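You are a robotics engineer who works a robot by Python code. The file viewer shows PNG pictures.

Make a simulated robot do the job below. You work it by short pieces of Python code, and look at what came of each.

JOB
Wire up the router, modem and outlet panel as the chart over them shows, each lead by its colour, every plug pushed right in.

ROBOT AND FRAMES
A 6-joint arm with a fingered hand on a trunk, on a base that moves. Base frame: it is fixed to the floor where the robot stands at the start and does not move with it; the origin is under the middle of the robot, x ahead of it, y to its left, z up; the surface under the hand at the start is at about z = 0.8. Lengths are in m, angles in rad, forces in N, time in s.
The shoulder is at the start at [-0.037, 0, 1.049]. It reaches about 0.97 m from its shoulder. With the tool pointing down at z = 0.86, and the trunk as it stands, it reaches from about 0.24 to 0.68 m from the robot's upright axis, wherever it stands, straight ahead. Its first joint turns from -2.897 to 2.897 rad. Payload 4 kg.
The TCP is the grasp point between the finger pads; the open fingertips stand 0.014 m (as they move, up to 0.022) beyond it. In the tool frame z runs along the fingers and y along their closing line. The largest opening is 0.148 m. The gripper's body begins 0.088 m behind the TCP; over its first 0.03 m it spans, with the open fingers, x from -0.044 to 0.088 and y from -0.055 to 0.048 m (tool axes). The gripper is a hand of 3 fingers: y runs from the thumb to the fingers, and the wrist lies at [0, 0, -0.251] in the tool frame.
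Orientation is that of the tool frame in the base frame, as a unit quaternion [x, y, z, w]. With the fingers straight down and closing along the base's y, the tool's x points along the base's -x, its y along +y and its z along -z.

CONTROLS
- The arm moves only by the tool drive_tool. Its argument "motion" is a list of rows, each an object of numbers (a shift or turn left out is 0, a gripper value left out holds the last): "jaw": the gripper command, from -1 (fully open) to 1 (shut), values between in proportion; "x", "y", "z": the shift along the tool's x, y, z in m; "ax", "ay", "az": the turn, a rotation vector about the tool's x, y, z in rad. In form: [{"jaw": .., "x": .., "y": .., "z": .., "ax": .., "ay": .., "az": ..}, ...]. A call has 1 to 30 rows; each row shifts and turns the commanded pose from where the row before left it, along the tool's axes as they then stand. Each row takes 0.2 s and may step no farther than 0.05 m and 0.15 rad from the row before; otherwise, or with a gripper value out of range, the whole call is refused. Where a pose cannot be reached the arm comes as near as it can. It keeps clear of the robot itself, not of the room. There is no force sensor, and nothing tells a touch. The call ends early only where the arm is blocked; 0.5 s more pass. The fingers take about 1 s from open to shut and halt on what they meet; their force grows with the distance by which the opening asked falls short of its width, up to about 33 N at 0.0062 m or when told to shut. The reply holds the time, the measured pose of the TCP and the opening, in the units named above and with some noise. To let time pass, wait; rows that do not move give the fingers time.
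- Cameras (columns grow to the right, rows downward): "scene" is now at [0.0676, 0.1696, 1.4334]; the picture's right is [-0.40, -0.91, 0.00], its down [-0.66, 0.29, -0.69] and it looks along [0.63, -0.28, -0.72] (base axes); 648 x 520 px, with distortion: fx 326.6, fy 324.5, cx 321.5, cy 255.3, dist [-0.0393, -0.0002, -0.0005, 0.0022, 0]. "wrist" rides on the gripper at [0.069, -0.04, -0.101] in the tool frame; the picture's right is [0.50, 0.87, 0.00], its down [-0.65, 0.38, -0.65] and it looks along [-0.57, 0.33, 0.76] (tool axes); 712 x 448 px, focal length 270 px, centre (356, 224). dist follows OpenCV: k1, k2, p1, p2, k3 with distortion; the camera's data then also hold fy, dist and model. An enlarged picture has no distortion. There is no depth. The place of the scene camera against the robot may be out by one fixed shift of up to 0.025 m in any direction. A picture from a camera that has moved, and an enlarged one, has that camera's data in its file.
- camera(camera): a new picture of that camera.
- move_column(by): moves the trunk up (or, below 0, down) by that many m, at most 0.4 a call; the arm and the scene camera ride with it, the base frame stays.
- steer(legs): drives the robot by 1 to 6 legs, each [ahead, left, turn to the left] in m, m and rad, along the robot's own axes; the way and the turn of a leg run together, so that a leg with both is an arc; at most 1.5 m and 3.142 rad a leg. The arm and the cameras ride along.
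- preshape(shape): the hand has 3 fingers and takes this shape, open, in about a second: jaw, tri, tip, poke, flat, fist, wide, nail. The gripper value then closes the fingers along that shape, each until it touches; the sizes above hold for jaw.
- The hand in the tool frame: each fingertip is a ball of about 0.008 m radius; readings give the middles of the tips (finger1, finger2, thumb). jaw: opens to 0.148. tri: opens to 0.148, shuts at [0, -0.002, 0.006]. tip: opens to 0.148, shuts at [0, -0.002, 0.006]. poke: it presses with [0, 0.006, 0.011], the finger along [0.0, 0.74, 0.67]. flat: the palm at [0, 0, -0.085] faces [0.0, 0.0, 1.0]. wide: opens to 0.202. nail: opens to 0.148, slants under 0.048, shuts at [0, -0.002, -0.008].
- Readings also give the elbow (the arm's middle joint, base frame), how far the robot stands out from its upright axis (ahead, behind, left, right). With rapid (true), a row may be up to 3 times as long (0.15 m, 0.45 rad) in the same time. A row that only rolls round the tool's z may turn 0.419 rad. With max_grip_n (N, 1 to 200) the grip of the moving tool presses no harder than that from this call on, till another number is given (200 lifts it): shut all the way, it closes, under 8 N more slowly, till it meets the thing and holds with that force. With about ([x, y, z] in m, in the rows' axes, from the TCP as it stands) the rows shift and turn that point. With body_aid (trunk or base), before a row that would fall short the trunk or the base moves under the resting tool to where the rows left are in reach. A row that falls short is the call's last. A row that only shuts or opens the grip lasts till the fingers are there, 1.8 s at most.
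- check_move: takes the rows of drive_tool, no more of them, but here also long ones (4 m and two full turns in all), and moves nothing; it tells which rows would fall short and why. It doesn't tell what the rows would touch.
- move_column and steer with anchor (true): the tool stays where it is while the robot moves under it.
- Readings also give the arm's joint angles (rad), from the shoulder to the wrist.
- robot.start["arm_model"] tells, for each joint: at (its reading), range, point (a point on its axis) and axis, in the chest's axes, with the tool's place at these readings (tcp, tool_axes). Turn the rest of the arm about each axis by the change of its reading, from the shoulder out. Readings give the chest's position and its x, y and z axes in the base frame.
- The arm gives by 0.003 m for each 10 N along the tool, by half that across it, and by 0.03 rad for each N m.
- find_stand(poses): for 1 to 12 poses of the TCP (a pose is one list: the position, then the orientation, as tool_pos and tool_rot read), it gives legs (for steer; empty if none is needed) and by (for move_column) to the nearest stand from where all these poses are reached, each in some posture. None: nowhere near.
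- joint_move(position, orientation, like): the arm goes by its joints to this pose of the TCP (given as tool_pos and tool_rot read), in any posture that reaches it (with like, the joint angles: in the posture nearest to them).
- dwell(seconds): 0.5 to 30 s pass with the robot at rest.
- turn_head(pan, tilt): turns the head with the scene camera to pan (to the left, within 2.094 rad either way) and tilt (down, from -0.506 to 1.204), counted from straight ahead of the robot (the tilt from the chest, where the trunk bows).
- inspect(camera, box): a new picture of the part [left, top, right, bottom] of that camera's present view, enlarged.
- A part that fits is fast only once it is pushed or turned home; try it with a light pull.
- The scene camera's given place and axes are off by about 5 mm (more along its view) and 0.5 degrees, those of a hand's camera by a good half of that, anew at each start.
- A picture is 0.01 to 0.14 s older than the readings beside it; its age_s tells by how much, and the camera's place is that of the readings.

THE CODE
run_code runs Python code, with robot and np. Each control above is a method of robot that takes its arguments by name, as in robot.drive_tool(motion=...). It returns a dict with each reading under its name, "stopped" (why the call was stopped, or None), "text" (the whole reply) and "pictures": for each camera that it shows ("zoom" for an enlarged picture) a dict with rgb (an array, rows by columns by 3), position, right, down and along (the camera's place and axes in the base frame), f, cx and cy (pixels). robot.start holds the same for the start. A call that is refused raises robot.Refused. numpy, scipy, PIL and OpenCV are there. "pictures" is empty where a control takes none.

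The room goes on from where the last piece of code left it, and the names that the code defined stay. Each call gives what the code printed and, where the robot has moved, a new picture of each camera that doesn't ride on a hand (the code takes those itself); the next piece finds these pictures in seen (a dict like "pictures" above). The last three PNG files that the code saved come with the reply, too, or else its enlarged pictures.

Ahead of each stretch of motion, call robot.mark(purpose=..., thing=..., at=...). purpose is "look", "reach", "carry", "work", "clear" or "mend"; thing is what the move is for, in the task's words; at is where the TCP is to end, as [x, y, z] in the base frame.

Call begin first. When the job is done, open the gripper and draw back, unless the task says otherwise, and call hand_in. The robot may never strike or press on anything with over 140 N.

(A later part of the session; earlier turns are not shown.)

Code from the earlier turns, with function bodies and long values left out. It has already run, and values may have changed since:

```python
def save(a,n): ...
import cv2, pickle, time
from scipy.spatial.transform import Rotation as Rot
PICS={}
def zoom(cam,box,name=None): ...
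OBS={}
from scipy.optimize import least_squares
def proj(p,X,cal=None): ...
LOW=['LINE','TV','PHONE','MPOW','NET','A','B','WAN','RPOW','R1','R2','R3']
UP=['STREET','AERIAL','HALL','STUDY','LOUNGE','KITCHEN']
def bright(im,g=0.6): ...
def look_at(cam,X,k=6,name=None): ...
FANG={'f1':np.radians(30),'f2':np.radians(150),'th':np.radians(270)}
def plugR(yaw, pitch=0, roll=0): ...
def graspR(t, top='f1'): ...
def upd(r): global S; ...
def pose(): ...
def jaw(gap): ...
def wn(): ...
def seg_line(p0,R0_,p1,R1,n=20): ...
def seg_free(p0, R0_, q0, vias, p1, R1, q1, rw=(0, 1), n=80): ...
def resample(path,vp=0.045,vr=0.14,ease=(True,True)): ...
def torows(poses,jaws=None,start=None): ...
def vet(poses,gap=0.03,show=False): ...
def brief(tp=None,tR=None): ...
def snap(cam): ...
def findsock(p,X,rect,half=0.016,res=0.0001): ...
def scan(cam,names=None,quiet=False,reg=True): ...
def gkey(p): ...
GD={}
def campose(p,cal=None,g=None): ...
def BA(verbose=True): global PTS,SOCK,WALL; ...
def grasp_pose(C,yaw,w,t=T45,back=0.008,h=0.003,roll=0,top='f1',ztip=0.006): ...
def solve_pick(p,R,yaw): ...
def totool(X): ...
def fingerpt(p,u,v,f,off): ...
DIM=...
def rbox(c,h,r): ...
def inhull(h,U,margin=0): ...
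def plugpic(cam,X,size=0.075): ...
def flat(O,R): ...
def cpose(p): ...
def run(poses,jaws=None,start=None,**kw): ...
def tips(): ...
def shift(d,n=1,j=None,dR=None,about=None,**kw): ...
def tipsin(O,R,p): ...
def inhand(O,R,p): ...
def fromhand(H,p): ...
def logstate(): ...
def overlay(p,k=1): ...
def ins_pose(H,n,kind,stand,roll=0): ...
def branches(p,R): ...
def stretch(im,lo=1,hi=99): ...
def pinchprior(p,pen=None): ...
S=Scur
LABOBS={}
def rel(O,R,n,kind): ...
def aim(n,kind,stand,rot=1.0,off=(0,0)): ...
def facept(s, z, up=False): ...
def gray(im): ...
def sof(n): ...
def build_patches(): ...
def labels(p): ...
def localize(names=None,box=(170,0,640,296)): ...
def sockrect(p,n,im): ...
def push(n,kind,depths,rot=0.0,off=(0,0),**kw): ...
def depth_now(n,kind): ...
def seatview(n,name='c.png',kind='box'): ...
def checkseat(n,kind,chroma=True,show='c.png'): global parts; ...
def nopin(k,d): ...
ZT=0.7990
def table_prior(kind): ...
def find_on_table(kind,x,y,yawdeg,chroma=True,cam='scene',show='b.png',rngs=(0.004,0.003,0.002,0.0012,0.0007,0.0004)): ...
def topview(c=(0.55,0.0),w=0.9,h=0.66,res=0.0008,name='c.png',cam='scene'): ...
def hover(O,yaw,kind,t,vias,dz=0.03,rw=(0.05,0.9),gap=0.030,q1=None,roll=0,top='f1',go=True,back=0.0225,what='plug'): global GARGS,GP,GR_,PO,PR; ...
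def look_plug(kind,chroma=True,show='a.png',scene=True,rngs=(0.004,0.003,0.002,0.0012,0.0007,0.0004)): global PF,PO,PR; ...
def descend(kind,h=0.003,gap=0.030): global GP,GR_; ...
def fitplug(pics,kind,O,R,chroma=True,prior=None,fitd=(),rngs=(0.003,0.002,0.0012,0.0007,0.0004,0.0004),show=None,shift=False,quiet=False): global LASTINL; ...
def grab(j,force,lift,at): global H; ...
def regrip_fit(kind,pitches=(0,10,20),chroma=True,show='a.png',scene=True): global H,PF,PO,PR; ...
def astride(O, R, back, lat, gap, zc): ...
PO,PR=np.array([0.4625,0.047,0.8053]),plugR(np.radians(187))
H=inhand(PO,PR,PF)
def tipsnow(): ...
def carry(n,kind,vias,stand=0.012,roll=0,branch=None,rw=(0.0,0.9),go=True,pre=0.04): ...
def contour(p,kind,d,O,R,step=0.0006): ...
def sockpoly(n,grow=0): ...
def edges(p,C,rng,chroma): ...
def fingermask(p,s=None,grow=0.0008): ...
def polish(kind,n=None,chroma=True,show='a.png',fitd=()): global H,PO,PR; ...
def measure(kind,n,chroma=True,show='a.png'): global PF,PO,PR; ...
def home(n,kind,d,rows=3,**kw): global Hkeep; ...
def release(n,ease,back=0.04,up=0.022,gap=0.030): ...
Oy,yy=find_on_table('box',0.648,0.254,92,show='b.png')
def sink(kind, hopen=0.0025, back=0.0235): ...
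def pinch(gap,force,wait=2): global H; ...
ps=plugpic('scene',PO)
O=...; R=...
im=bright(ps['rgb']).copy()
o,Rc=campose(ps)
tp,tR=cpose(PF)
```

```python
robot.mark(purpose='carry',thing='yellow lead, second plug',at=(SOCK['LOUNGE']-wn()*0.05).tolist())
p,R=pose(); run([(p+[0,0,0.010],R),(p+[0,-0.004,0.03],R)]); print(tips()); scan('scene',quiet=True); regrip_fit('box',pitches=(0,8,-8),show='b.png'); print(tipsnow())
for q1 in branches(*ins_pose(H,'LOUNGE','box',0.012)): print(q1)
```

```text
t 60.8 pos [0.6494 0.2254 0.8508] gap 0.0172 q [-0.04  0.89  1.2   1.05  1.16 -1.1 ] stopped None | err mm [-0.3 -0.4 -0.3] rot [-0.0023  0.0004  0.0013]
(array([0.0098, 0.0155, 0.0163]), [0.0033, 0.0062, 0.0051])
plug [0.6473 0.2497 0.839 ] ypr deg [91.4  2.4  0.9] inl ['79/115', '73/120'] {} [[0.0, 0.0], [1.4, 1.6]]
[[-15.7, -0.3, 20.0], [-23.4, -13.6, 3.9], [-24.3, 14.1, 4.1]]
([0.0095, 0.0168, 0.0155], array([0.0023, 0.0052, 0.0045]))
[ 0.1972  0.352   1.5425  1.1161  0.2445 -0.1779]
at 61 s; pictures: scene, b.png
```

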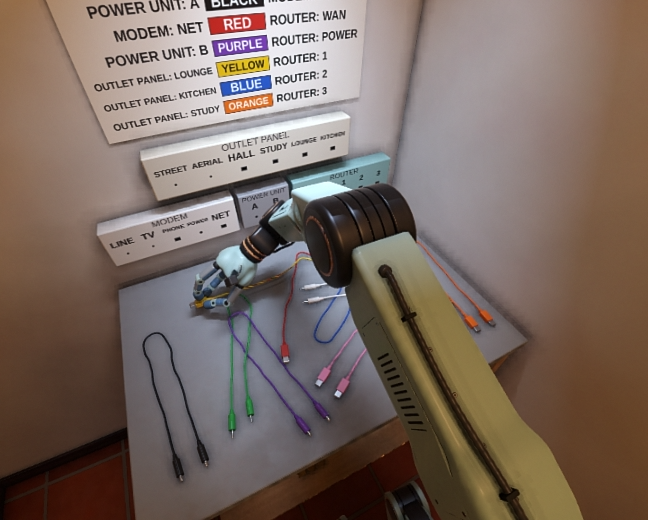

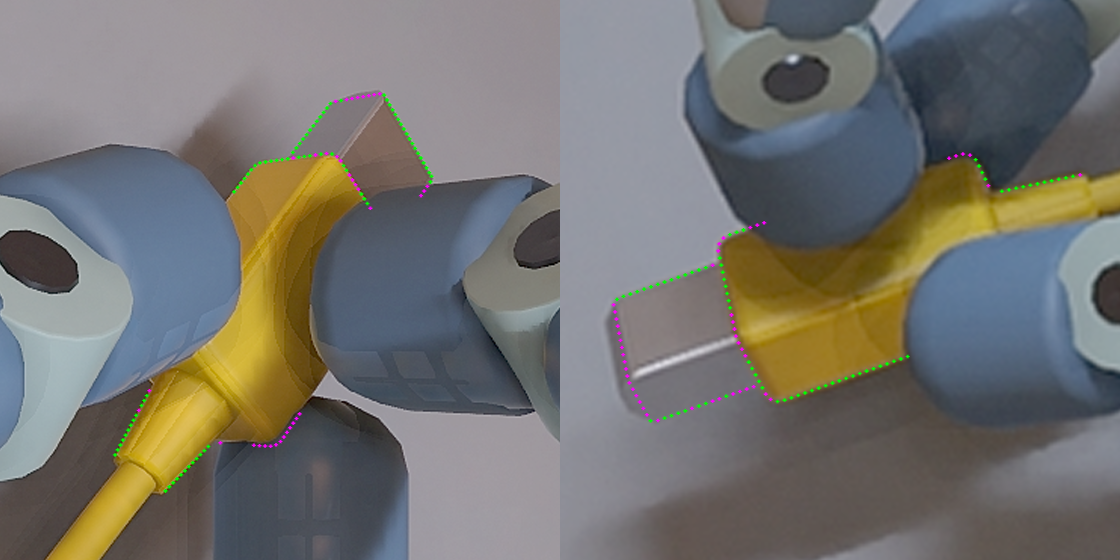

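```python
carry('LOUNGE','box',[[0.645,0.16,0.95],[0.665,-0.01,1.06]],stand=0.010); localize(); regrip_fit('box',pitches=(0,-6,6),scene=False,show=None); polish('box','LOUNGE')
save(bright(snap('wrist')['rgb']),'b.png')
```

```text
rows 15 maxdq 0.12 ikerr 0.0000 limit 0.78 q_end [ 0.2   0.36  1.53  1.1   0.25 -0.16] {'table': (0.048, 'tip', 0), 'wall': (0.069, 'tip', 14), 'right': (0.243, 'wrist', 14), 'low': (0.078, 'tip', 14), 'up': (0.024, 'tip', 14)}
t 64.4 pos [ 0.759  -0.0895  1.0799] gap 0.0164 q [ 0.2   0.35  1.54  1.12  0.25 -0.18] stopped None | err mm [-1.  -0.8  1.6] rot [-0.0042 -0.0031  0.0024]
reading-cam base [-1.3 -1.   0.2] tool [-1.   0.5 -1.2] rot [-1.1  1.   1.4]
(array([0.013 , 0.0173, 0.0179]), [0.0056, 0.0061, 0.0057])
loc ['B', 'KITCHEN'] 14 [-0.25 -0.23  1.29 -1.04  0.62 -0.15] rms mm 0.09
plug [ 0.7851 -0.088   1.0758] ypr deg [  1.7 -21.8   0.8] inl ['84/129'] {} 
[[-7.5, 0.8, 16.8], [-24.5, -15.3, 4.8], [-25.9, 15.4, 4.4]]
plug [ 0.785  -0.0879  1.0759] ypr deg [  1.9 -22.2   0.5] inl ['85/129'] {} 
tip vs LOUNGE (in,left,up) mm [-9.9  -0.95 15.7 ] ypr [ -1.4 -22.2   0.5]
at 64 s; pictures: scene, a.png, b.png
```

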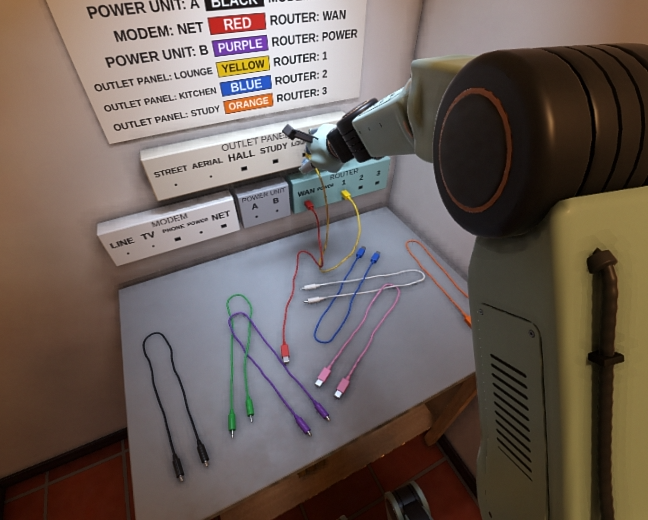

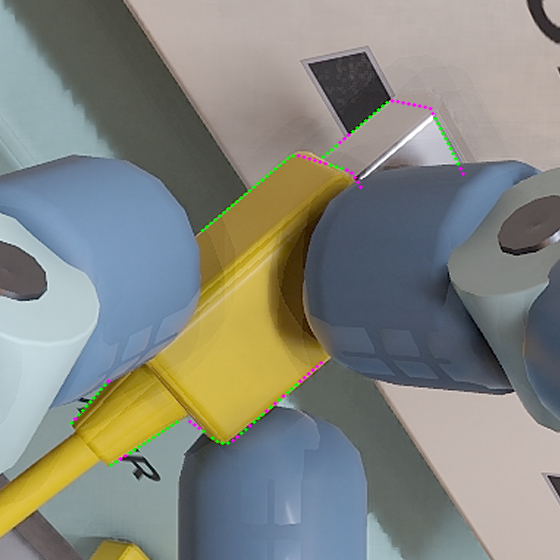

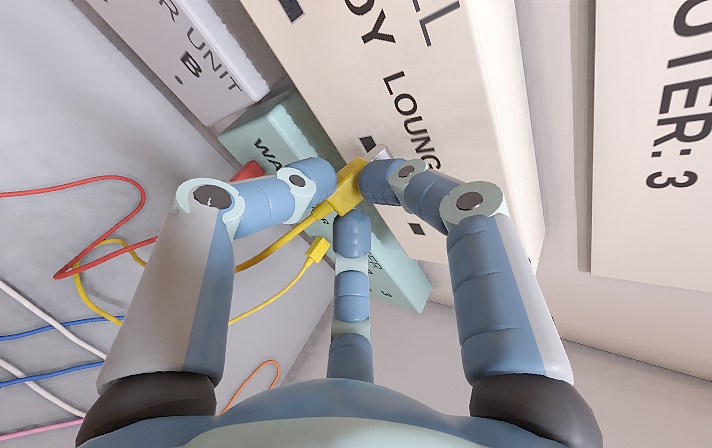

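```python
pinch(0.0128,12,wait=3); localize(); regrip_fit('box',pitches=(10,18,26,34),scene=False,show=None); polish('box','LOUNGE'); print(tipsnow())
```

```text
t 65.8 pos [ 0.7591 -0.0892  1.0798] gap 0.0147 q [ 0.2   0.35  1.54  1.12  0.24 -0.19] stopped None
(array([0.0067, 0.016 , 0.0152]), [0.0032, 0.0052, 0.004])
loc ['B'] 18 [-0.42  0.02  1.28 -1.59  0.24 -1.11] rms mm 0.05
plug [ 0.7859 -0.0871  1.0734] ypr deg [  5.  -15.7  -1.6] inl ['89/120'] {} 
[[-15.9, -1.0, 16.3], [-25.7, -13.9, 5.8], [-25.8, 13.7, 6.7]]
plug [ 0.786  -0.0871  1.0733] ypr deg [  5.  -15.7  -2.3] inl ['86/120'] {} 
tip vs LOUNGE (in,left,up) mm [-8.42  0.36 11.84] ypr [  1.7 -15.7  -2.3]
([0.0065, 0.0157, 0.0153], array([0.0039, 0.0065, 0.006 ]))
at 66 s; pictures: scene, a.png
```

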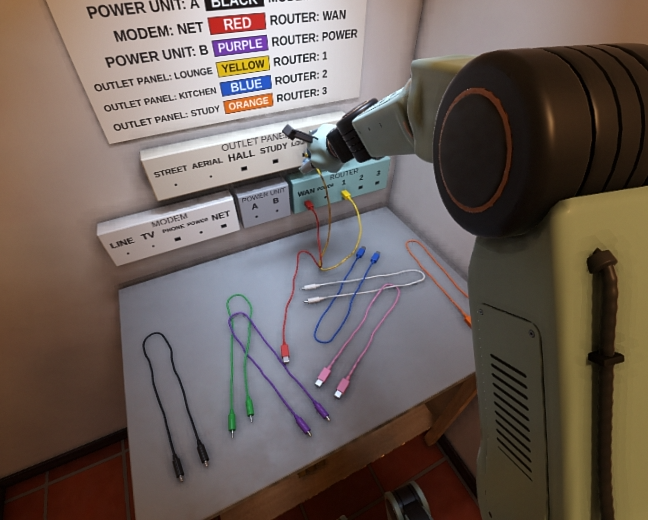

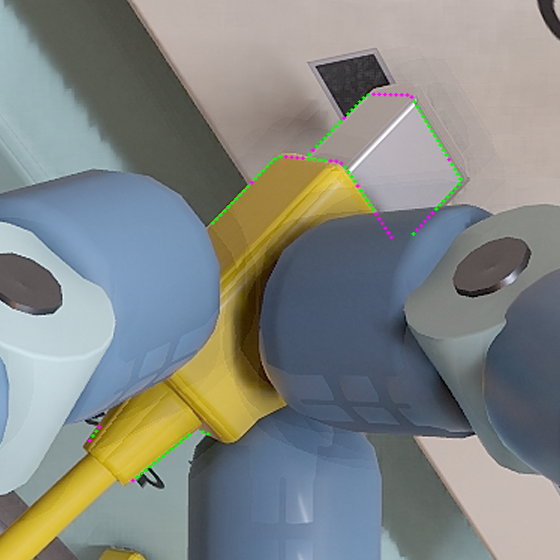

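```python
save(cv2.resize(stretch(PF['rgb'])[:,130:600],None,fx=2,fy=2,interpolation=cv2.INTER_CUBIC),'b.png')
O_,R_=PO,PR
def loose(p,sig=0.001):
    f=pinchprior(p); return lambda O,R:[f(O,R)[0]*0.0003/sig]
for sg in (0.0003,0.002):
  for dy,dr in((0,0),(3,0),(-3,0),(0,5),(0,-5)):
    Rg=R_@plugR(np.radians(dy),0,np.radians(dr)); piv=O_-R_[:,0]*0.02
    O,R,d=fitplug([PF],'box',piv+Rg@R_.T@(O_-piv),Rg,prior=loose(PF,sg),rngs=(0.002,0.0015,0.001,0.0007,0.0005,0.0004),quiet=True); print(sg,round(LASTINL),tipsin(O,R,PF)[1:].tolist(),end=' '); rel(O,R,'LOUNGE','box')
save(bright(look_at('scene',PO,6)['rgb']),'c.png')
```

```text
0.0003 72 [[-25.8, -13.8, 5.7], [-25.9, 13.7, 6.9]] tip vs LOUNGE (in,left,up) mm [-8.37  0.34 11.8 ] ypr [  1.7 -15.6  -2.1]
0.0003 74 [[-25.7, -13.9, 5.6], [-25.9, 13.6, 6.9]] tip vs LOUNGE (in,left,up) mm [-8.42  0.38 11.81] ypr [  1.6 -15.5  -2.4]
0.0003 76 [[-25.7, -13.9, 5.7], [-25.9, 13.7, 6.9]] tip vs LOUNGE (in,left,up) mm [-8.39  0.36 11.8 ] ypr [  1.6 -15.6  -2.3]
0.0003 63 [[-25.6, -13.8, 5.8], [-25.9, 13.8, 6.4]] tip vs LOUNGE (in,left,up) mm [-8.53  0.41 12.  ] ypr [  1.6 -15.6  -0.8]
0.0003 74 [[-25.7, -13.9, 5.6], [-26.0, 13.6, 7.0]] tip vs LOUNGE (in,left,up) mm [-8.37  0.35 11.77] ypr [  1.6 -15.5  -2.8]
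0.002 63 [[-25.0, -14.9, 3.6], [-25.6, 12.6, 5.9]] tip vs LOUNGE (in,left,up) mm [-9.22  0.76 12.46] ypr [  0.8 -14.6  -4.2]
0.002 71 [[-25.6, -14.4, 4.6], [-26.0, 13.2, 6.7]] tip vs LOUNGE (in,left,up) mm [-8.55  0.44 11.87] ypr [  1.2 -14.8  -3.8]
0.002 71 [[-25.7, -14.3, 4.8], [-26.1, 13.2, 6.9]] tip vs LOUNGE (in,left,up) mm [-8.44  0.36 11.77] ypr [  1.2 -14.9  -4. ]
0.002 70 [[-25.7, -13.5, 6.4], [-25.7, 14.1, 6.6]] tip vs LOUNGE (in,left,up) mm [-8.52  0.43 12.03] ypr [  1.9 -16.2  -0.1]
0.002 68 [[-25.1, -15.1, 3.0], [-25.8, 12.4, 6.1]] tip vs LOUNGE (in,left,up) mm [-9.09  0.73 12.3 ] ypr [  0.7 -14.1  -5.9]
at 66 s; pictures: b.png, c.png
```

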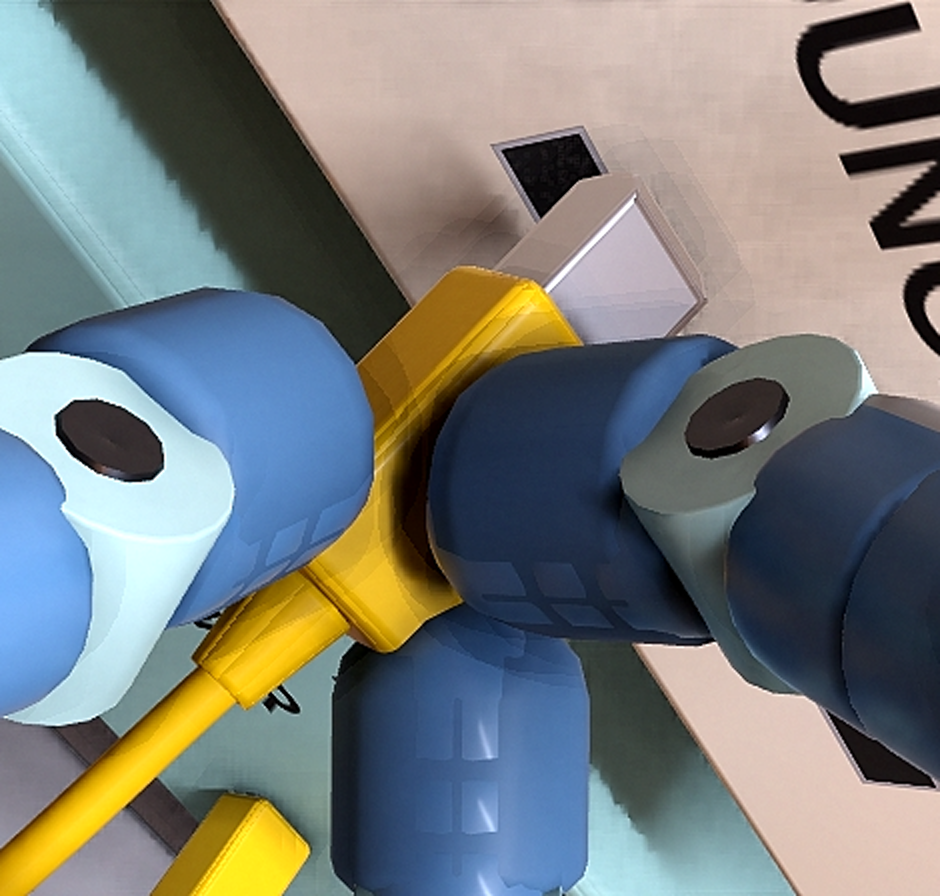

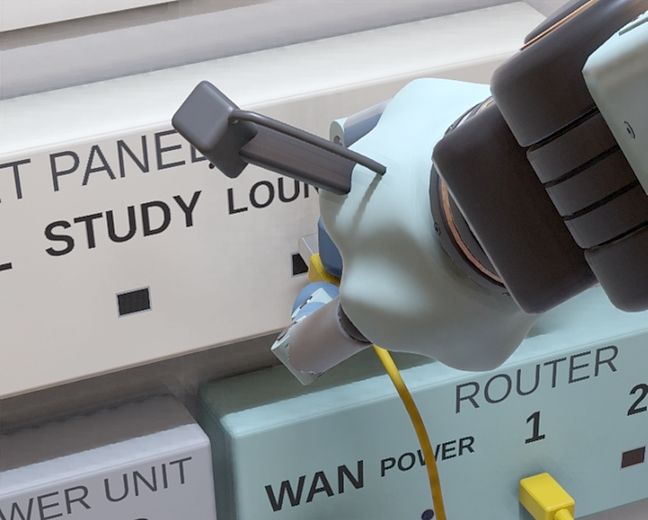

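```python
DIM['box'].update(l=0.0129,c=0.0015,ci=0.0011)
O,R,d=fitplug([PF],'box',O_,R_,prior=pinchprior(PF),fitd=('l','c','ci','w','h'),rngs=(0.001,0.001,0.0008,0.0006,0.0005,0.0004),show='b.png')
PO,PR=O,R; polish('box','LOUNGE',show=None)
st,tg=aim('LOUNGE','box',0.003,rot=0.92)
poses=seg_line(*st,*tg,3)[1:]; vet(poses,0.008)
robot.mark(purpose='work',thing='yellow plug into LOUNGE',at=(tg[0]+wn()*0.016).tolist())
run(poses,start=st); print(tips()); measure('box','LOUNGE'); seatview('LOUNGE'); print(tipsin(PO,PR,PF).tolist())
```

```text
plug [ 0.7858 -0.0869  1.0736] ypr deg [  5.4 -16.2  -2.4] inl ['74/118'] {'l': 12.15, 'c': 1.35, 'ci': 1.44, 'w': 11.92, 'h': 7.43} 
plug [ 0.7852 -0.0866  1.0744] ypr deg [  6.1 -18.1  -0.4] inl ['93/122'] {} 
tip vs LOUNGE (in,left,up) mm [-8.11  1.22 13.87] ypr [  2.8 -18.1  -0.4]
rows 3 maxdq 0.55 ikerr 0.0000 limit 1.13 q_end [0.16 0.46 1.19 0.19 0.64 0.76] {'table': (0.263, 'tip', 2), 'wall': (0.062, 'tip', 2), 'right': (0.247, 'wrist', 0), 'low': (0.076, 'tip', 2), 'up': (0.017, 'tip', 2)}
t 67.0 pos [ 0.7662 -0.0889  1.0757] gap 0.0149 q [0.16 0.46 1.2  0.2  0.64 0.76] stopped None | err mm [-1.  -1.1 -2.2] rot [ 0.005   0.0009 -0.0028]
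(array([0.004 , 0.016 , 0.0152]), [0.0015, 0.0052, 0.004])
loc ['B', 'R2', 'R3', 'LOUNGE'] 17 [-0.43  0.46  1.22 -0.92  2.3   0.11] rms mm 0.13
plug [ 0.7897 -0.0872  1.0624] ypr deg [ 3.9 -2.   0.7] inl ['93/125'] {} 
tip vs LOUNGE (in,left,up) mm [-3.04 -0.12 -1.73] ypr [ 0.5 -2.   0.7]
[[-17.4, 0.7, 15.9], [-24.9, -14.0, 6.7], [-24.3, 13.7, 6.6]]
at 67 s; pictures: scene, b.png, a.png, c.png
```

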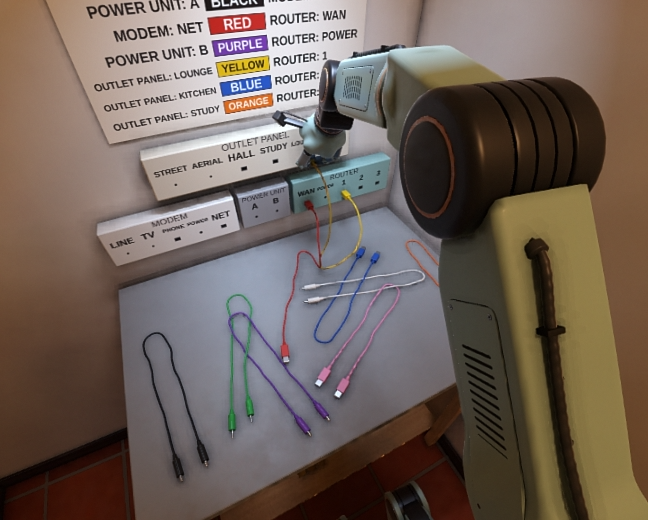

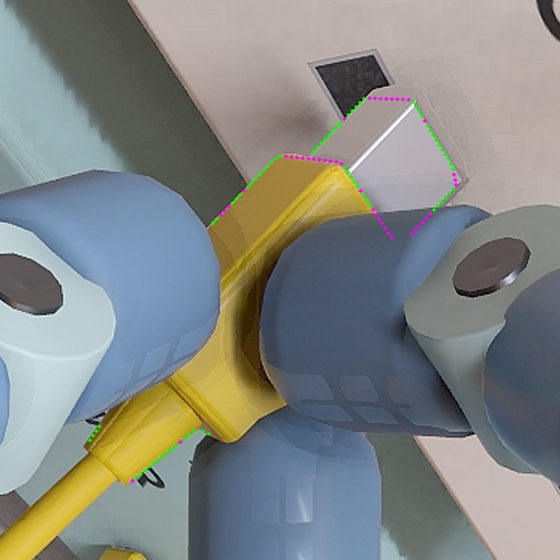

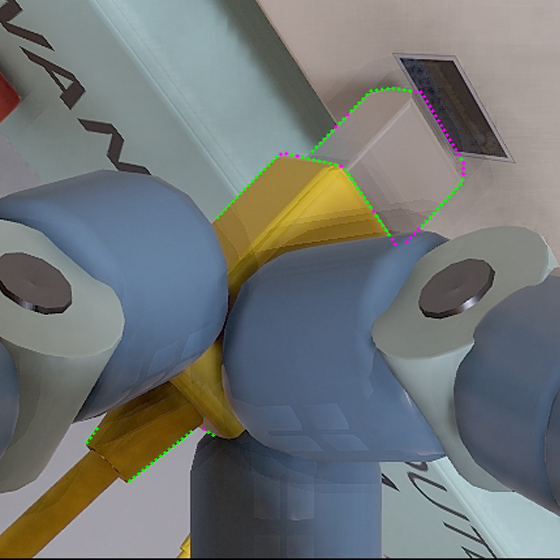

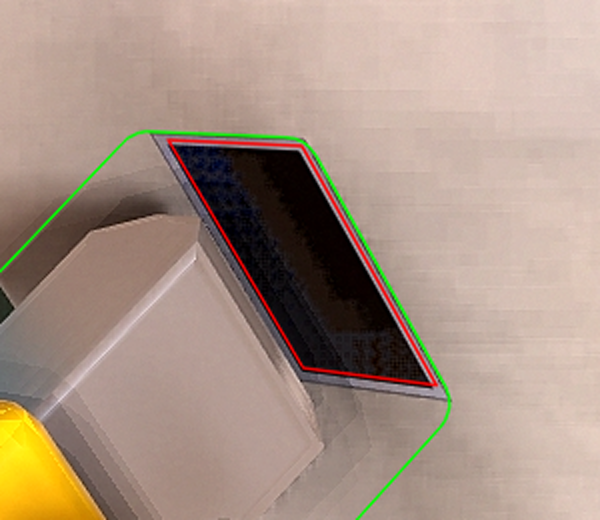

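```python
push('LOUNGE','box',[-0.002,0.002,0.006],rot=0.5,off=(0,0.0003)); print(tips()); measure('box','LOUNGE'); seatview('LOUNGE'); print(tipsin(PO,PR,PF).tolist())
save(bright(snap('wrist')['rgb']),'b.png')
```

```text
t 68.2 pos [ 0.7748 -0.0874  1.0794] gap 0.0158 q [0.15 0.5  1.13 0.16 0.68 0.79] stopped None | err mm [-2.2  0.1  0.4] rot [-0.0031 -0.0037  0.0066]
(array([0.004 , 0.0136, 0.0152]), [0.0015, 0.0052, 0.004])
loc ['B', 'R3'] 17 [ 0.17 -0.15  1.02  0.18  1.7  -0.71] rms mm 0.10
plug [ 0.7956 -0.0856  1.0654] ypr deg [ 0.2 -1.1 -0.3] inl ['61/79'] {} 
tip vs LOUNGE (in,left,up) mm [2.95 0.29 1.1 ] ypr [-3.2 -1.1 -0.3]
[[-16.3, -0.2, 15.2], [-23.4, -12.2, 5.4], [-24.1, 12.3, 6.1]]
at 68 s; pictures: scene, a.png, c.png, b.png
```

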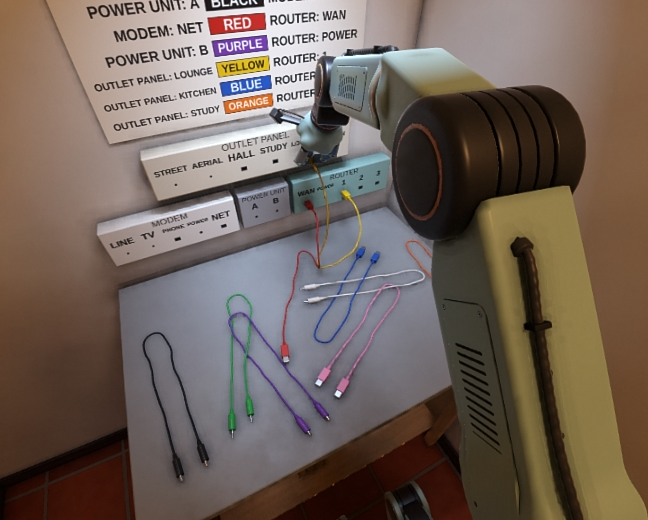

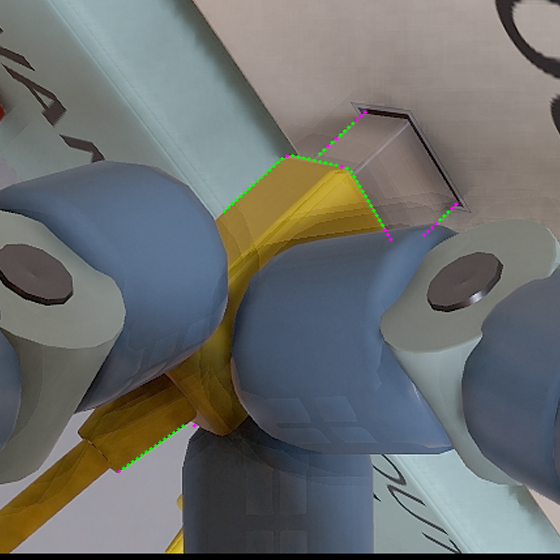

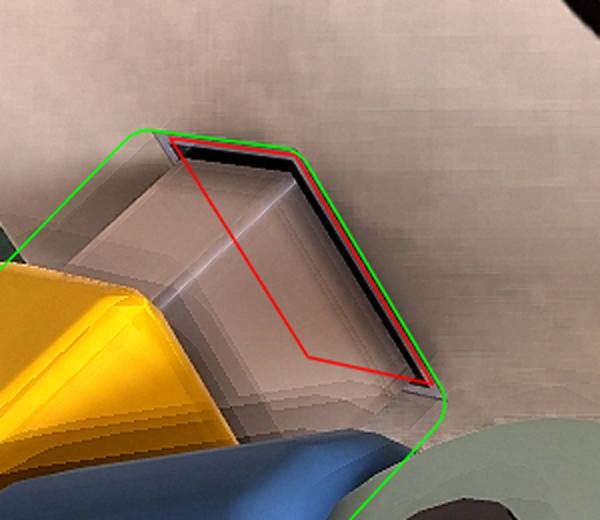

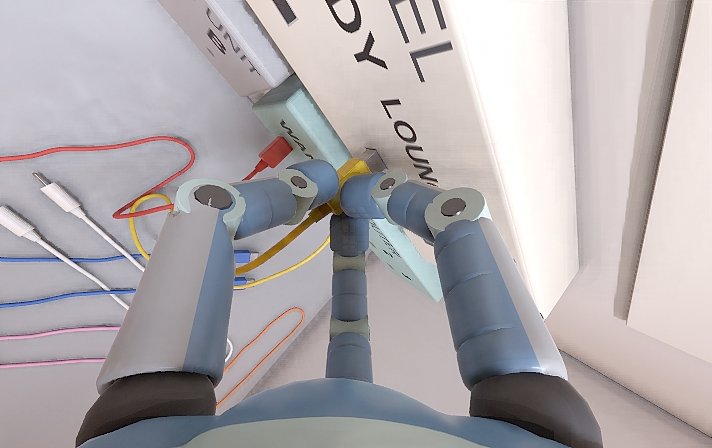

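```python
p,R=pose(); Pm=p+R@np.mean(S['fingertips'][1:],0); left=plugR(WALL[4])[:,1]; poses=[]
for d_,a_ in((0.005,0),(0.009,-3),(0.013,-7)):
    dR=Rot.from_rotvec(left*np.radians(a_)).as_matrix(); poses.append((Pm+wn()*d_+dR@(p-Pm),dR@R))
run(poses); print(tips()); localize(); seatview('LOUNGE'); save(stretch(look_at('wrist',SOCK['LOUNGE']-wn()*0.015,4)['rgb']),'b.png'); print((pose()[0]+pose()[1]@np.mean(S['fingertips'][1:],0)-Pm)@plugR(WALL[4]))
```

```text
t 69.3 pos [ 0.7839 -0.0866  1.0804] gap 0.0159 q [0.15 0.47 1.23 0.25 0.5  0.72] stopped None | err mm [-2.8  0.1  0.7] rot [ 0.0012  0.0013 -0.008 ]
(array([-0.0018,  0.0155,  0.0152]), [-0.0004, 0.0057, 0.004])
loc ['B', 'R3', 'KITCHEN'] 14 [0. 0. 0. 0. 0. 0.] rms mm 0.64
[ 0.0098 -0.0003 -0.    ]
at 70 s; pictures: scene, c.png, b.png
```

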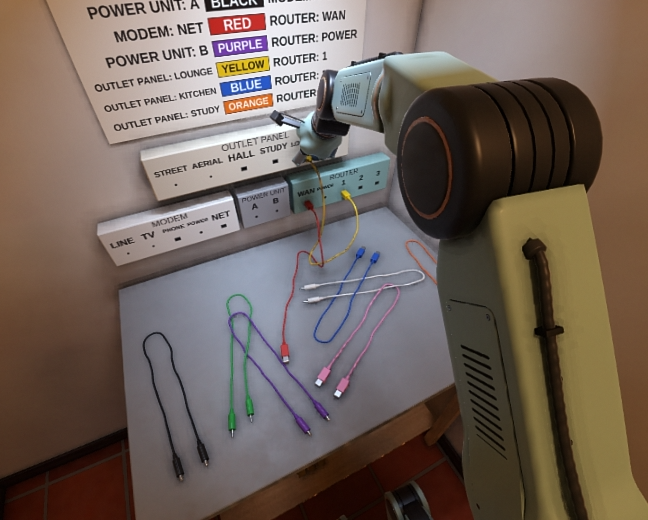

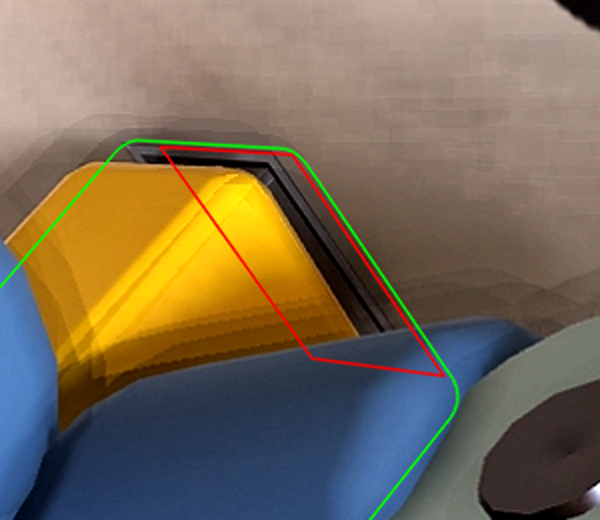

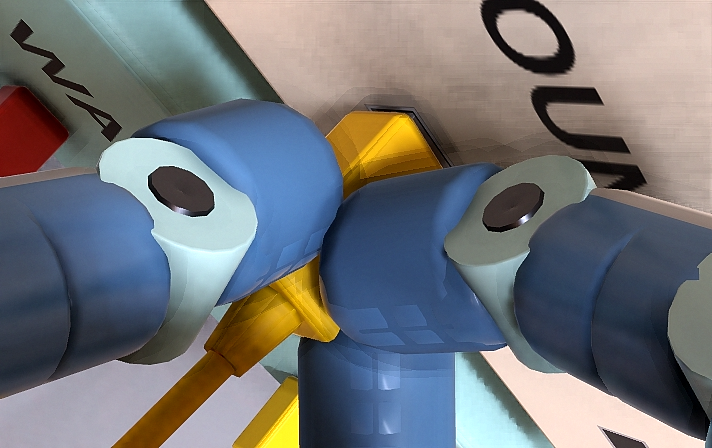

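```python
def localize(names=None,box=(170,0,640,296)):
    p0=snap('wrist'); k=gkey(p0)
    near=[n for n in LOW+UP if np.linalg.norm(SOCK[n]-p0['position'])<0.3]
    out=scan('wrist',near,quiet=True) if near else {}; obs=[]
    for n,o in OBS.items():
        for pic,u,v in o:
            if n in SOCK and gkey(PICS[pic])==k: obs.append((SOCK[n],PICS[pic],u,v))
    lb=labels(zoom('wrist',box)); LABOBS[k]=lb; obs+=lb
    if not obs: print('no landmarks seen'); return
    def res(g):
        GD[k]=g*0.001; r=[g[:3]/1.0,g[3:]/1.2]
        for X,p,u,v in obs: r.append((proj(p,X)-[u,v])*np.linalg.norm(X-p['position'])/p['f']/0.00015)
        return np.concatenate(r)
    s=least_squares(res,np.full(6,0.3)); s=least_squares(res,s.x,loss='soft_l1'); GD[k]=s.x*0.001
    print('loc',list(out),len(lb),np.round(s.x,2),'rms mm %.2f'%(np.sqrt(np.mean(s.fun[6:]**2))*0.15)); return s
localize(); seatview('LOUNGE')
PF=plugpic('wrist',SOCK['LOUNGE']-wn()*0.015,0.06); Rw=plugR(WALL[4])
for pit in(0,-6):
    O,R,d=fitplug([PF],'box',SOCK['LOUNGE']-wn()*0.0015,Rw@plugR(0,np.radians(pit)),prior=lambda O,R:((O+R[:,0]*0.004-SOCK['LOUNGE'])@Rw)[1:]/0.0003,show='a.png'); rel(O,R,'LOUNGE','box'); print(tipsin(O,R,PF).tolist())
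print(tipsnow())
```

```text
loc ['B', 'KITCHEN'] 14 [ 0.41 -0.01  1.13 -0.    0.89  0.3 ] rms mm 0.10
plug [ 0.8036 -0.0857  1.0647] ypr deg [-0.4  2.3  0.3] inl ['54/65'] {} 
tip vs LOUNGE (in,left,up) mm [10.9  -0.41 -0.36] ypr [-3.7  2.3  0.3]
[[-21.4, 0.5, 14.0], [-21.9, -13.1, 4.6], [-22.1, 12.8, 6.5]]
plug [ 0.8036 -0.0857  1.0647] ypr deg [-0.3  2.2  0.4] inl ['55/64'] {} 
tip vs LOUNGE (in,left,up) mm [10.89 -0.41 -0.31] ypr [-3.7  2.2  0.4]
[[-21.3, 0.6, 14.0], [-21.9, -13.0, 4.7], [-22.1, 12.8, 6.5]]
([0.0026, 0.014, 0.0139], array([0.0032, 0.0097, 0.0087]))
at 70 s; pictures: scene, c.png, a.png
```

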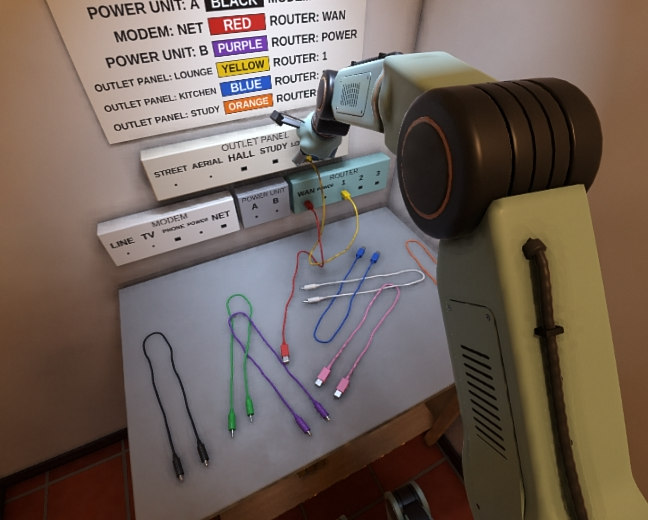

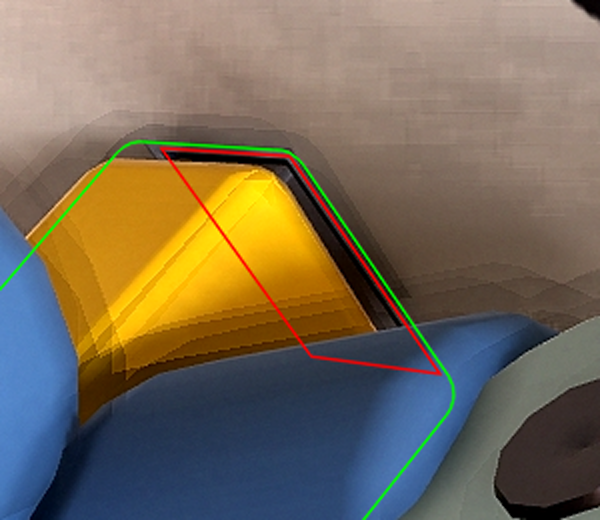

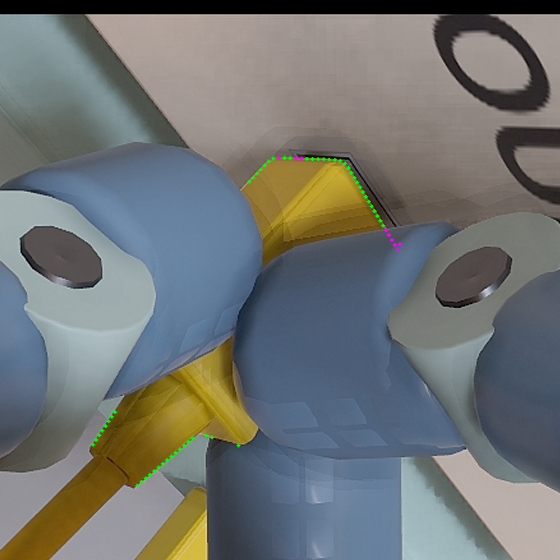

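```python
def preload():
    t_=robot.check_move(motion=[{'x':0}])['text']; T=np.array(eval(t_.split('(base frame):')[1].strip().split('\n')[0])); tp,tR=pose()
    return (T-(tp+np.array(S['fingertips'])@tR.T)).mean(0)@plugR(WALL[4])
print('preload',preload())
upd(robot.drive_tool(motion=shift(Rw@[0.001,-0.0012,-0.0003],1)+shift(Rw@[0.0025,0,0],1))); brief(); print(tips(),'preload',preload()); localize(); seatview('LOUNGE')
def seatfit(n,kind,chroma=True,show='a.png',d0=0.001):
    global PF
    PF=plugpic('wrist',SOCK[n]-wn()*0.015,0.06); Rw=plugR(WALL[4])
    O,R,d=fitplug([PF],kind,SOCK[n]-wn()*d0,Rw,prior=lambda O,R:((O+R[:,0]*0.004-SOCK[n])@Rw)[1:]/0.0002,show=show,chroma=chroma,rngs=(0.002,0.0012,0.0007,0.0004,0.0004),quiet=True)
    print('front face mm',np.round((O-SOCK[n])@Rw*1000,2),'ypr',np.round(Rot.from_matrix(Rw.T@R).as_euler('ZYX',degrees=True),1),'score',round(LASTINL)); return (O-SOCK[n])@Rw
seatfit('LOUNGE','box')
```

```text
preload [ 0.0049 -0.0004 -0.0008]
t 70.4 pos [ 0.786  -0.0878  1.08  ] gap 0.0158 q [0.16 0.48 1.22 0.24 0.5  0.72] stopped None
(array([-0.0008,  0.0148,  0.0152]), [-0.0002, 0.0052, 0.004]) preload [ 0.0061 -0.0005 -0.0017]
loc ['B', 'KITCHEN'] 14 [ 0.4   0.01  0.37 -1.84  0.83 -0.17] rms mm 0.09
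front face mm [-0.55 -0.04 -0.08] ypr [ 0.5 -0.9  2.1] score 32
at 70 s; pictures: scene, c.png, a.png
```

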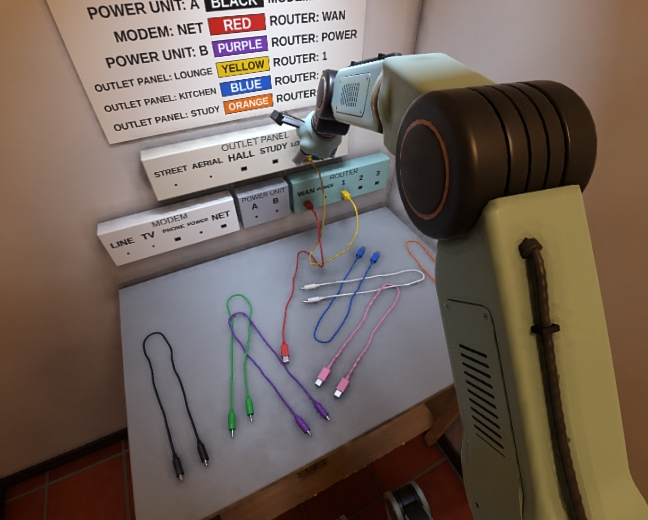

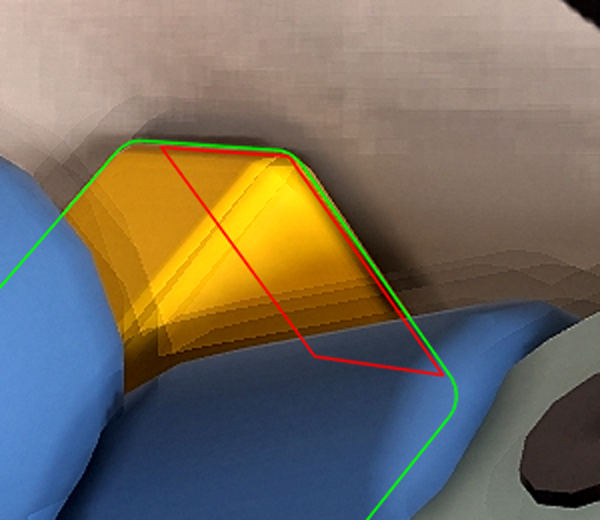

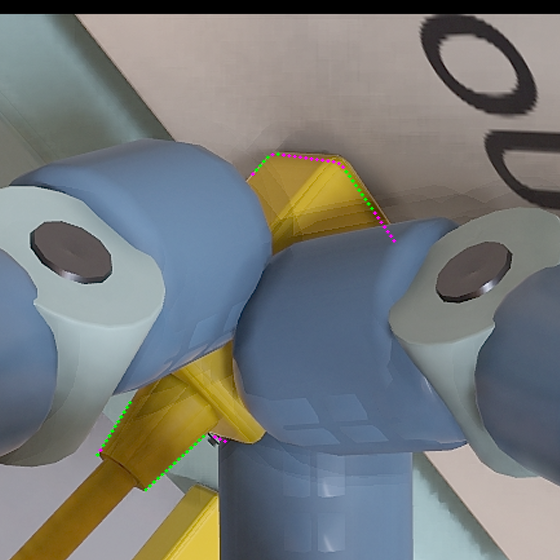

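```python
release('LOUNGE',0.0075,gap=0.026); z=checkseat('LOUNGE','box',show='a.png'); topview((0.6,0.0),0.8,0.55,0.0007)
save(bright(look_at('scene',[0.72,-0.13,0.92],3)['rgb']),'b.png')
```

```text
t 72.8 pos [ 0.7447 -0.0904  1.1002] gap 0.0253 q [0.18 0.34 1.4  0.3  0.46 0.65] stopped None
(array([0.0216, 0.0215, 0.0197]), [0.0055, 0.0064, 0.0065])
loc ['B'] 25 [-0.37 -0.57  0.86 -1.4  -0.5  -0.41] rms mm 0.06
plug [ 0.805  -0.086   1.0649] ypr deg [3.1 0.2 0.6] inl ['150/161'] {} 
SEAT LOUNGE front face (in,left,up) mm [-0.58  0.07  0.34]
at 73 s; pictures: scene, a.png, c.png, b.png
```

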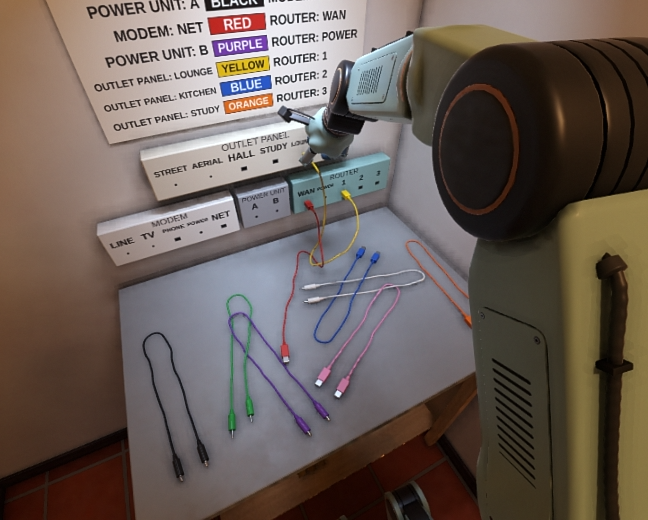

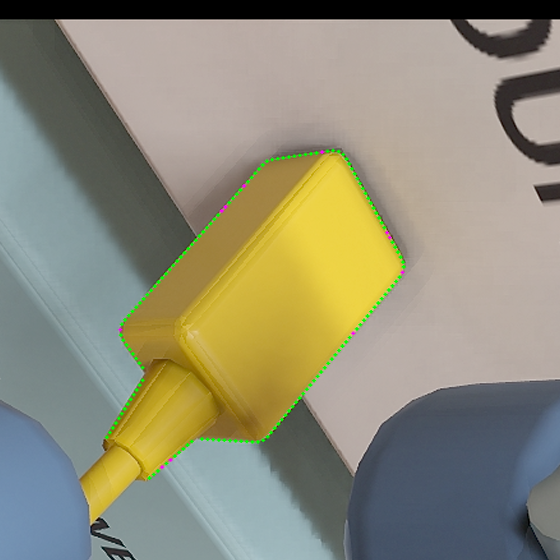

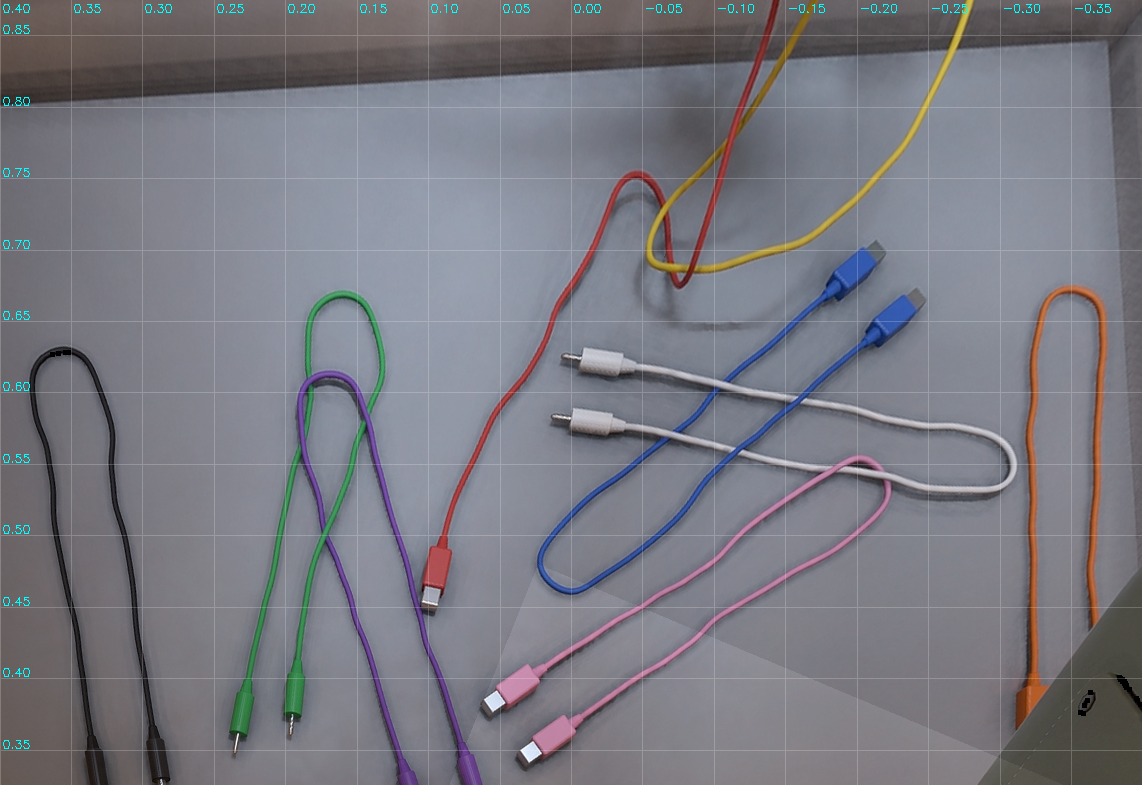

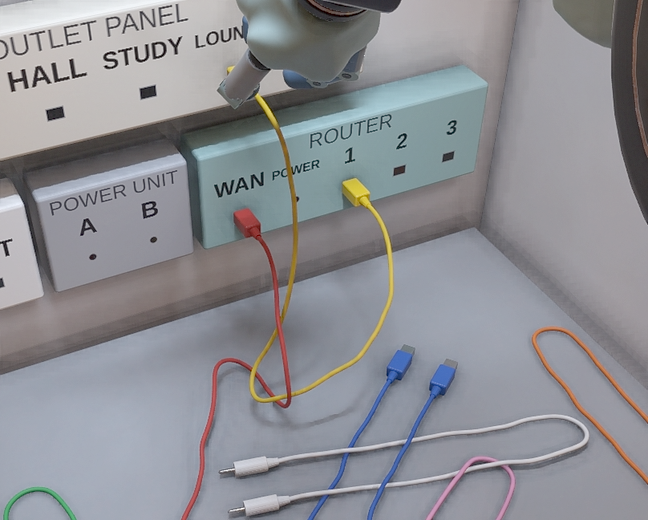

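```python
Or,yr=find_on_table('box',0.463,0.097,171,show='b.png'); yr%=2*np.pi
THING='red lead'
hover(Or,yr,'box',50,[[0.66,-0.06,1.08],[0.53,0.06,0.95]],dz=0.016,gap=0.021,what='second plug',back=0.038); look_plug('box')
save(bright(look_at('scene',Or,6)['rgb']),'c.png')
```

```text
plug [0.465  0.0963 0.8053] ypr deg [167.8   0.    0. ] inl ['78/155'] {} 
rows 26 maxdq 0.12 ikerr 0.0000 limit 0.17 q_end [-0.07  1.01  0.95  0.22  1.84 -1.84] {'table': (0.016, 'tip', 25), 'wall': (0.089, 'wrist', 25), 'right': (0.257, 'wrist', 0), 'low': (0.044, 'wrist', 25), 'up': (0.047, 'tip', 0)}
t 78.5 pos [0.4988 0.0873 0.8352] gap 0.0204 q [-0.07  1.01  0.96  0.22  1.84 -1.85] stopped None | err mm [-2.1 -1.3  0.1] rot [0.0018 0.006  0.0024]
reading-cam base [-0.  -1.3 -0.3] tool [ 0.3 -1.3 -0. ] rot [-1.6  0.4 -0.5]
plug [0.4686 0.0972 0.8052] ypr deg [165.5  -0.   -0. ] inl ['38/163'] {} 
[[-15.4, 2.2, 40.1], [-32.5, -13.9, 19.0], [-32.6, 16.3, 18.3]]
at 78 s; pictures: scene, b.png, a.png, c.png
```

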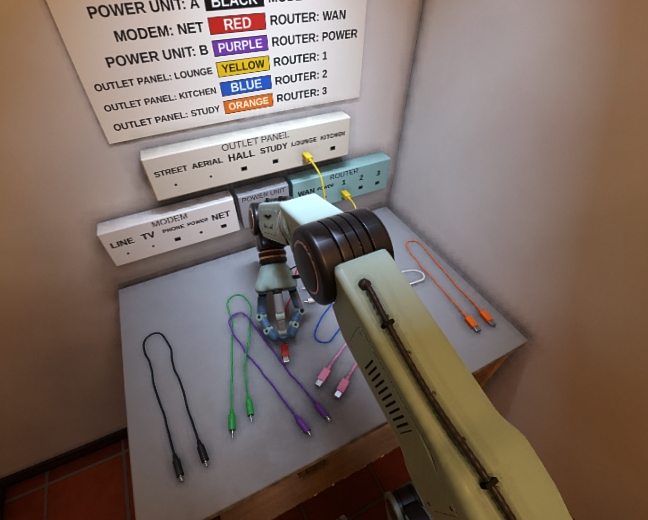

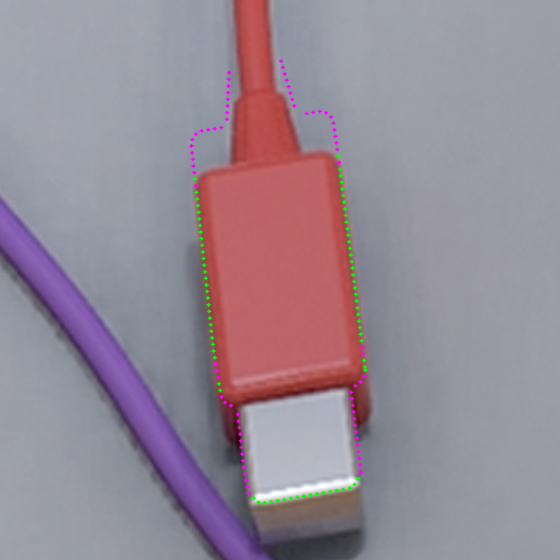

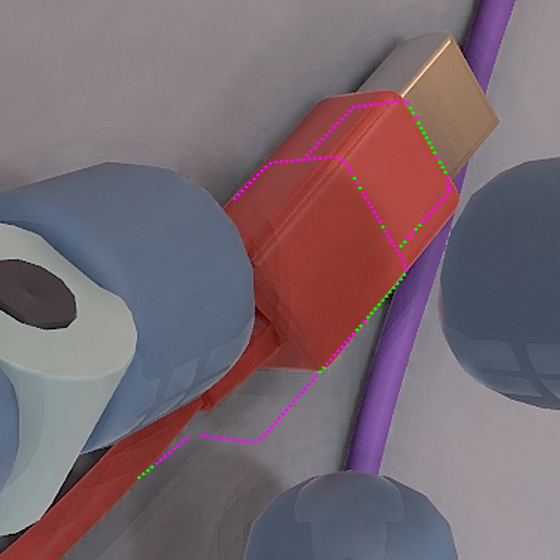

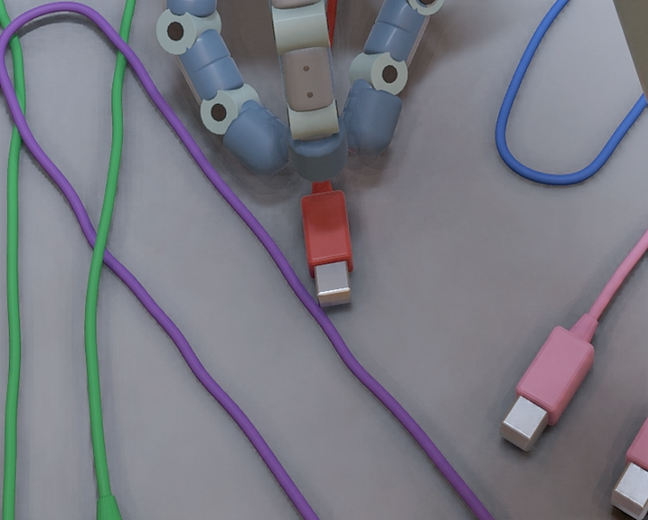

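```python
def multifit(pics,kind,O,R,prior,chroma=True,show=None,offs=((0,0),(5,0),(-5,0),(10,0),(-10,0),(0,4),(0,-4)),enough=0.7):
    best=None
    for a,b in offs:
        O1,R1,d=fitplug(pics,kind,O+R[:,0]*a*0.001+R[:,1]*b*0.001,R,prior=prior,chroma=chroma,quiet=True,rngs=(0.004,0.003,0.002,0.0012,0.0007,0.0004))
        if best is None or LASTINL>best[0]: best=(LASTINL,O1,R1)
    O,R,d=fitplug(pics,kind,best[1],best[2],prior=prior,chroma=chroma,show=show,rngs=(0.001,0.0006,0.0004)); return O,R
def find_on_table(kind,x,y,yawdeg,chroma=True,cam='scene',show='b.png'):
    R=plugR(np.radians(yawdeg)); O=np.array([x,y,ZT+0.0063]); p=plugpic(cam,O-R[:,0]*0.01)
    O,R=multifit([p],kind,O,R,table_prior(kind),chroma,show); return O,np.arctan2(R[1,0],R[0,0])
def look_plug(kind,chroma=True,show='a.png',multi=False,tilt=0.004):
    global PO,PR,PF
    PF=plugpic('wrist',PO-PR[:,0]*0.01,0.07); zc_=ZT+(DIM[kind].get('H',DIM[kind]['W']))/2
    pr=lambda O,R:[R[2,0]/tilt,R[2,1]/tilt,(O[2]-zc_)/0.0002]
    PO,PR=multifit([PF],kind,PO,PR,pr,chroma,show,**({} if multi else dict(offs=((0,0),(4,0),(-4,0))))); print(tipsin(PO,PR,PF).tolist())
PO,PR=np.array([0.461,0.097,0.8053]),plugR(np.radians(168)); look_plug('box',multi=True); topview((0.49,0.1),0.12,0.12,0.0002)
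```

```text
plug [0.4581 0.099  0.8055] ypr deg [168.2  -0.    0.1] inl ['133/178'] {} 
[[-25.9, 2.6, 39.8], [-43.7, -12.8, 18.8], [-42.4, 17.4, 18.1]]
at 78 s; pictures: a.png, c.png
```

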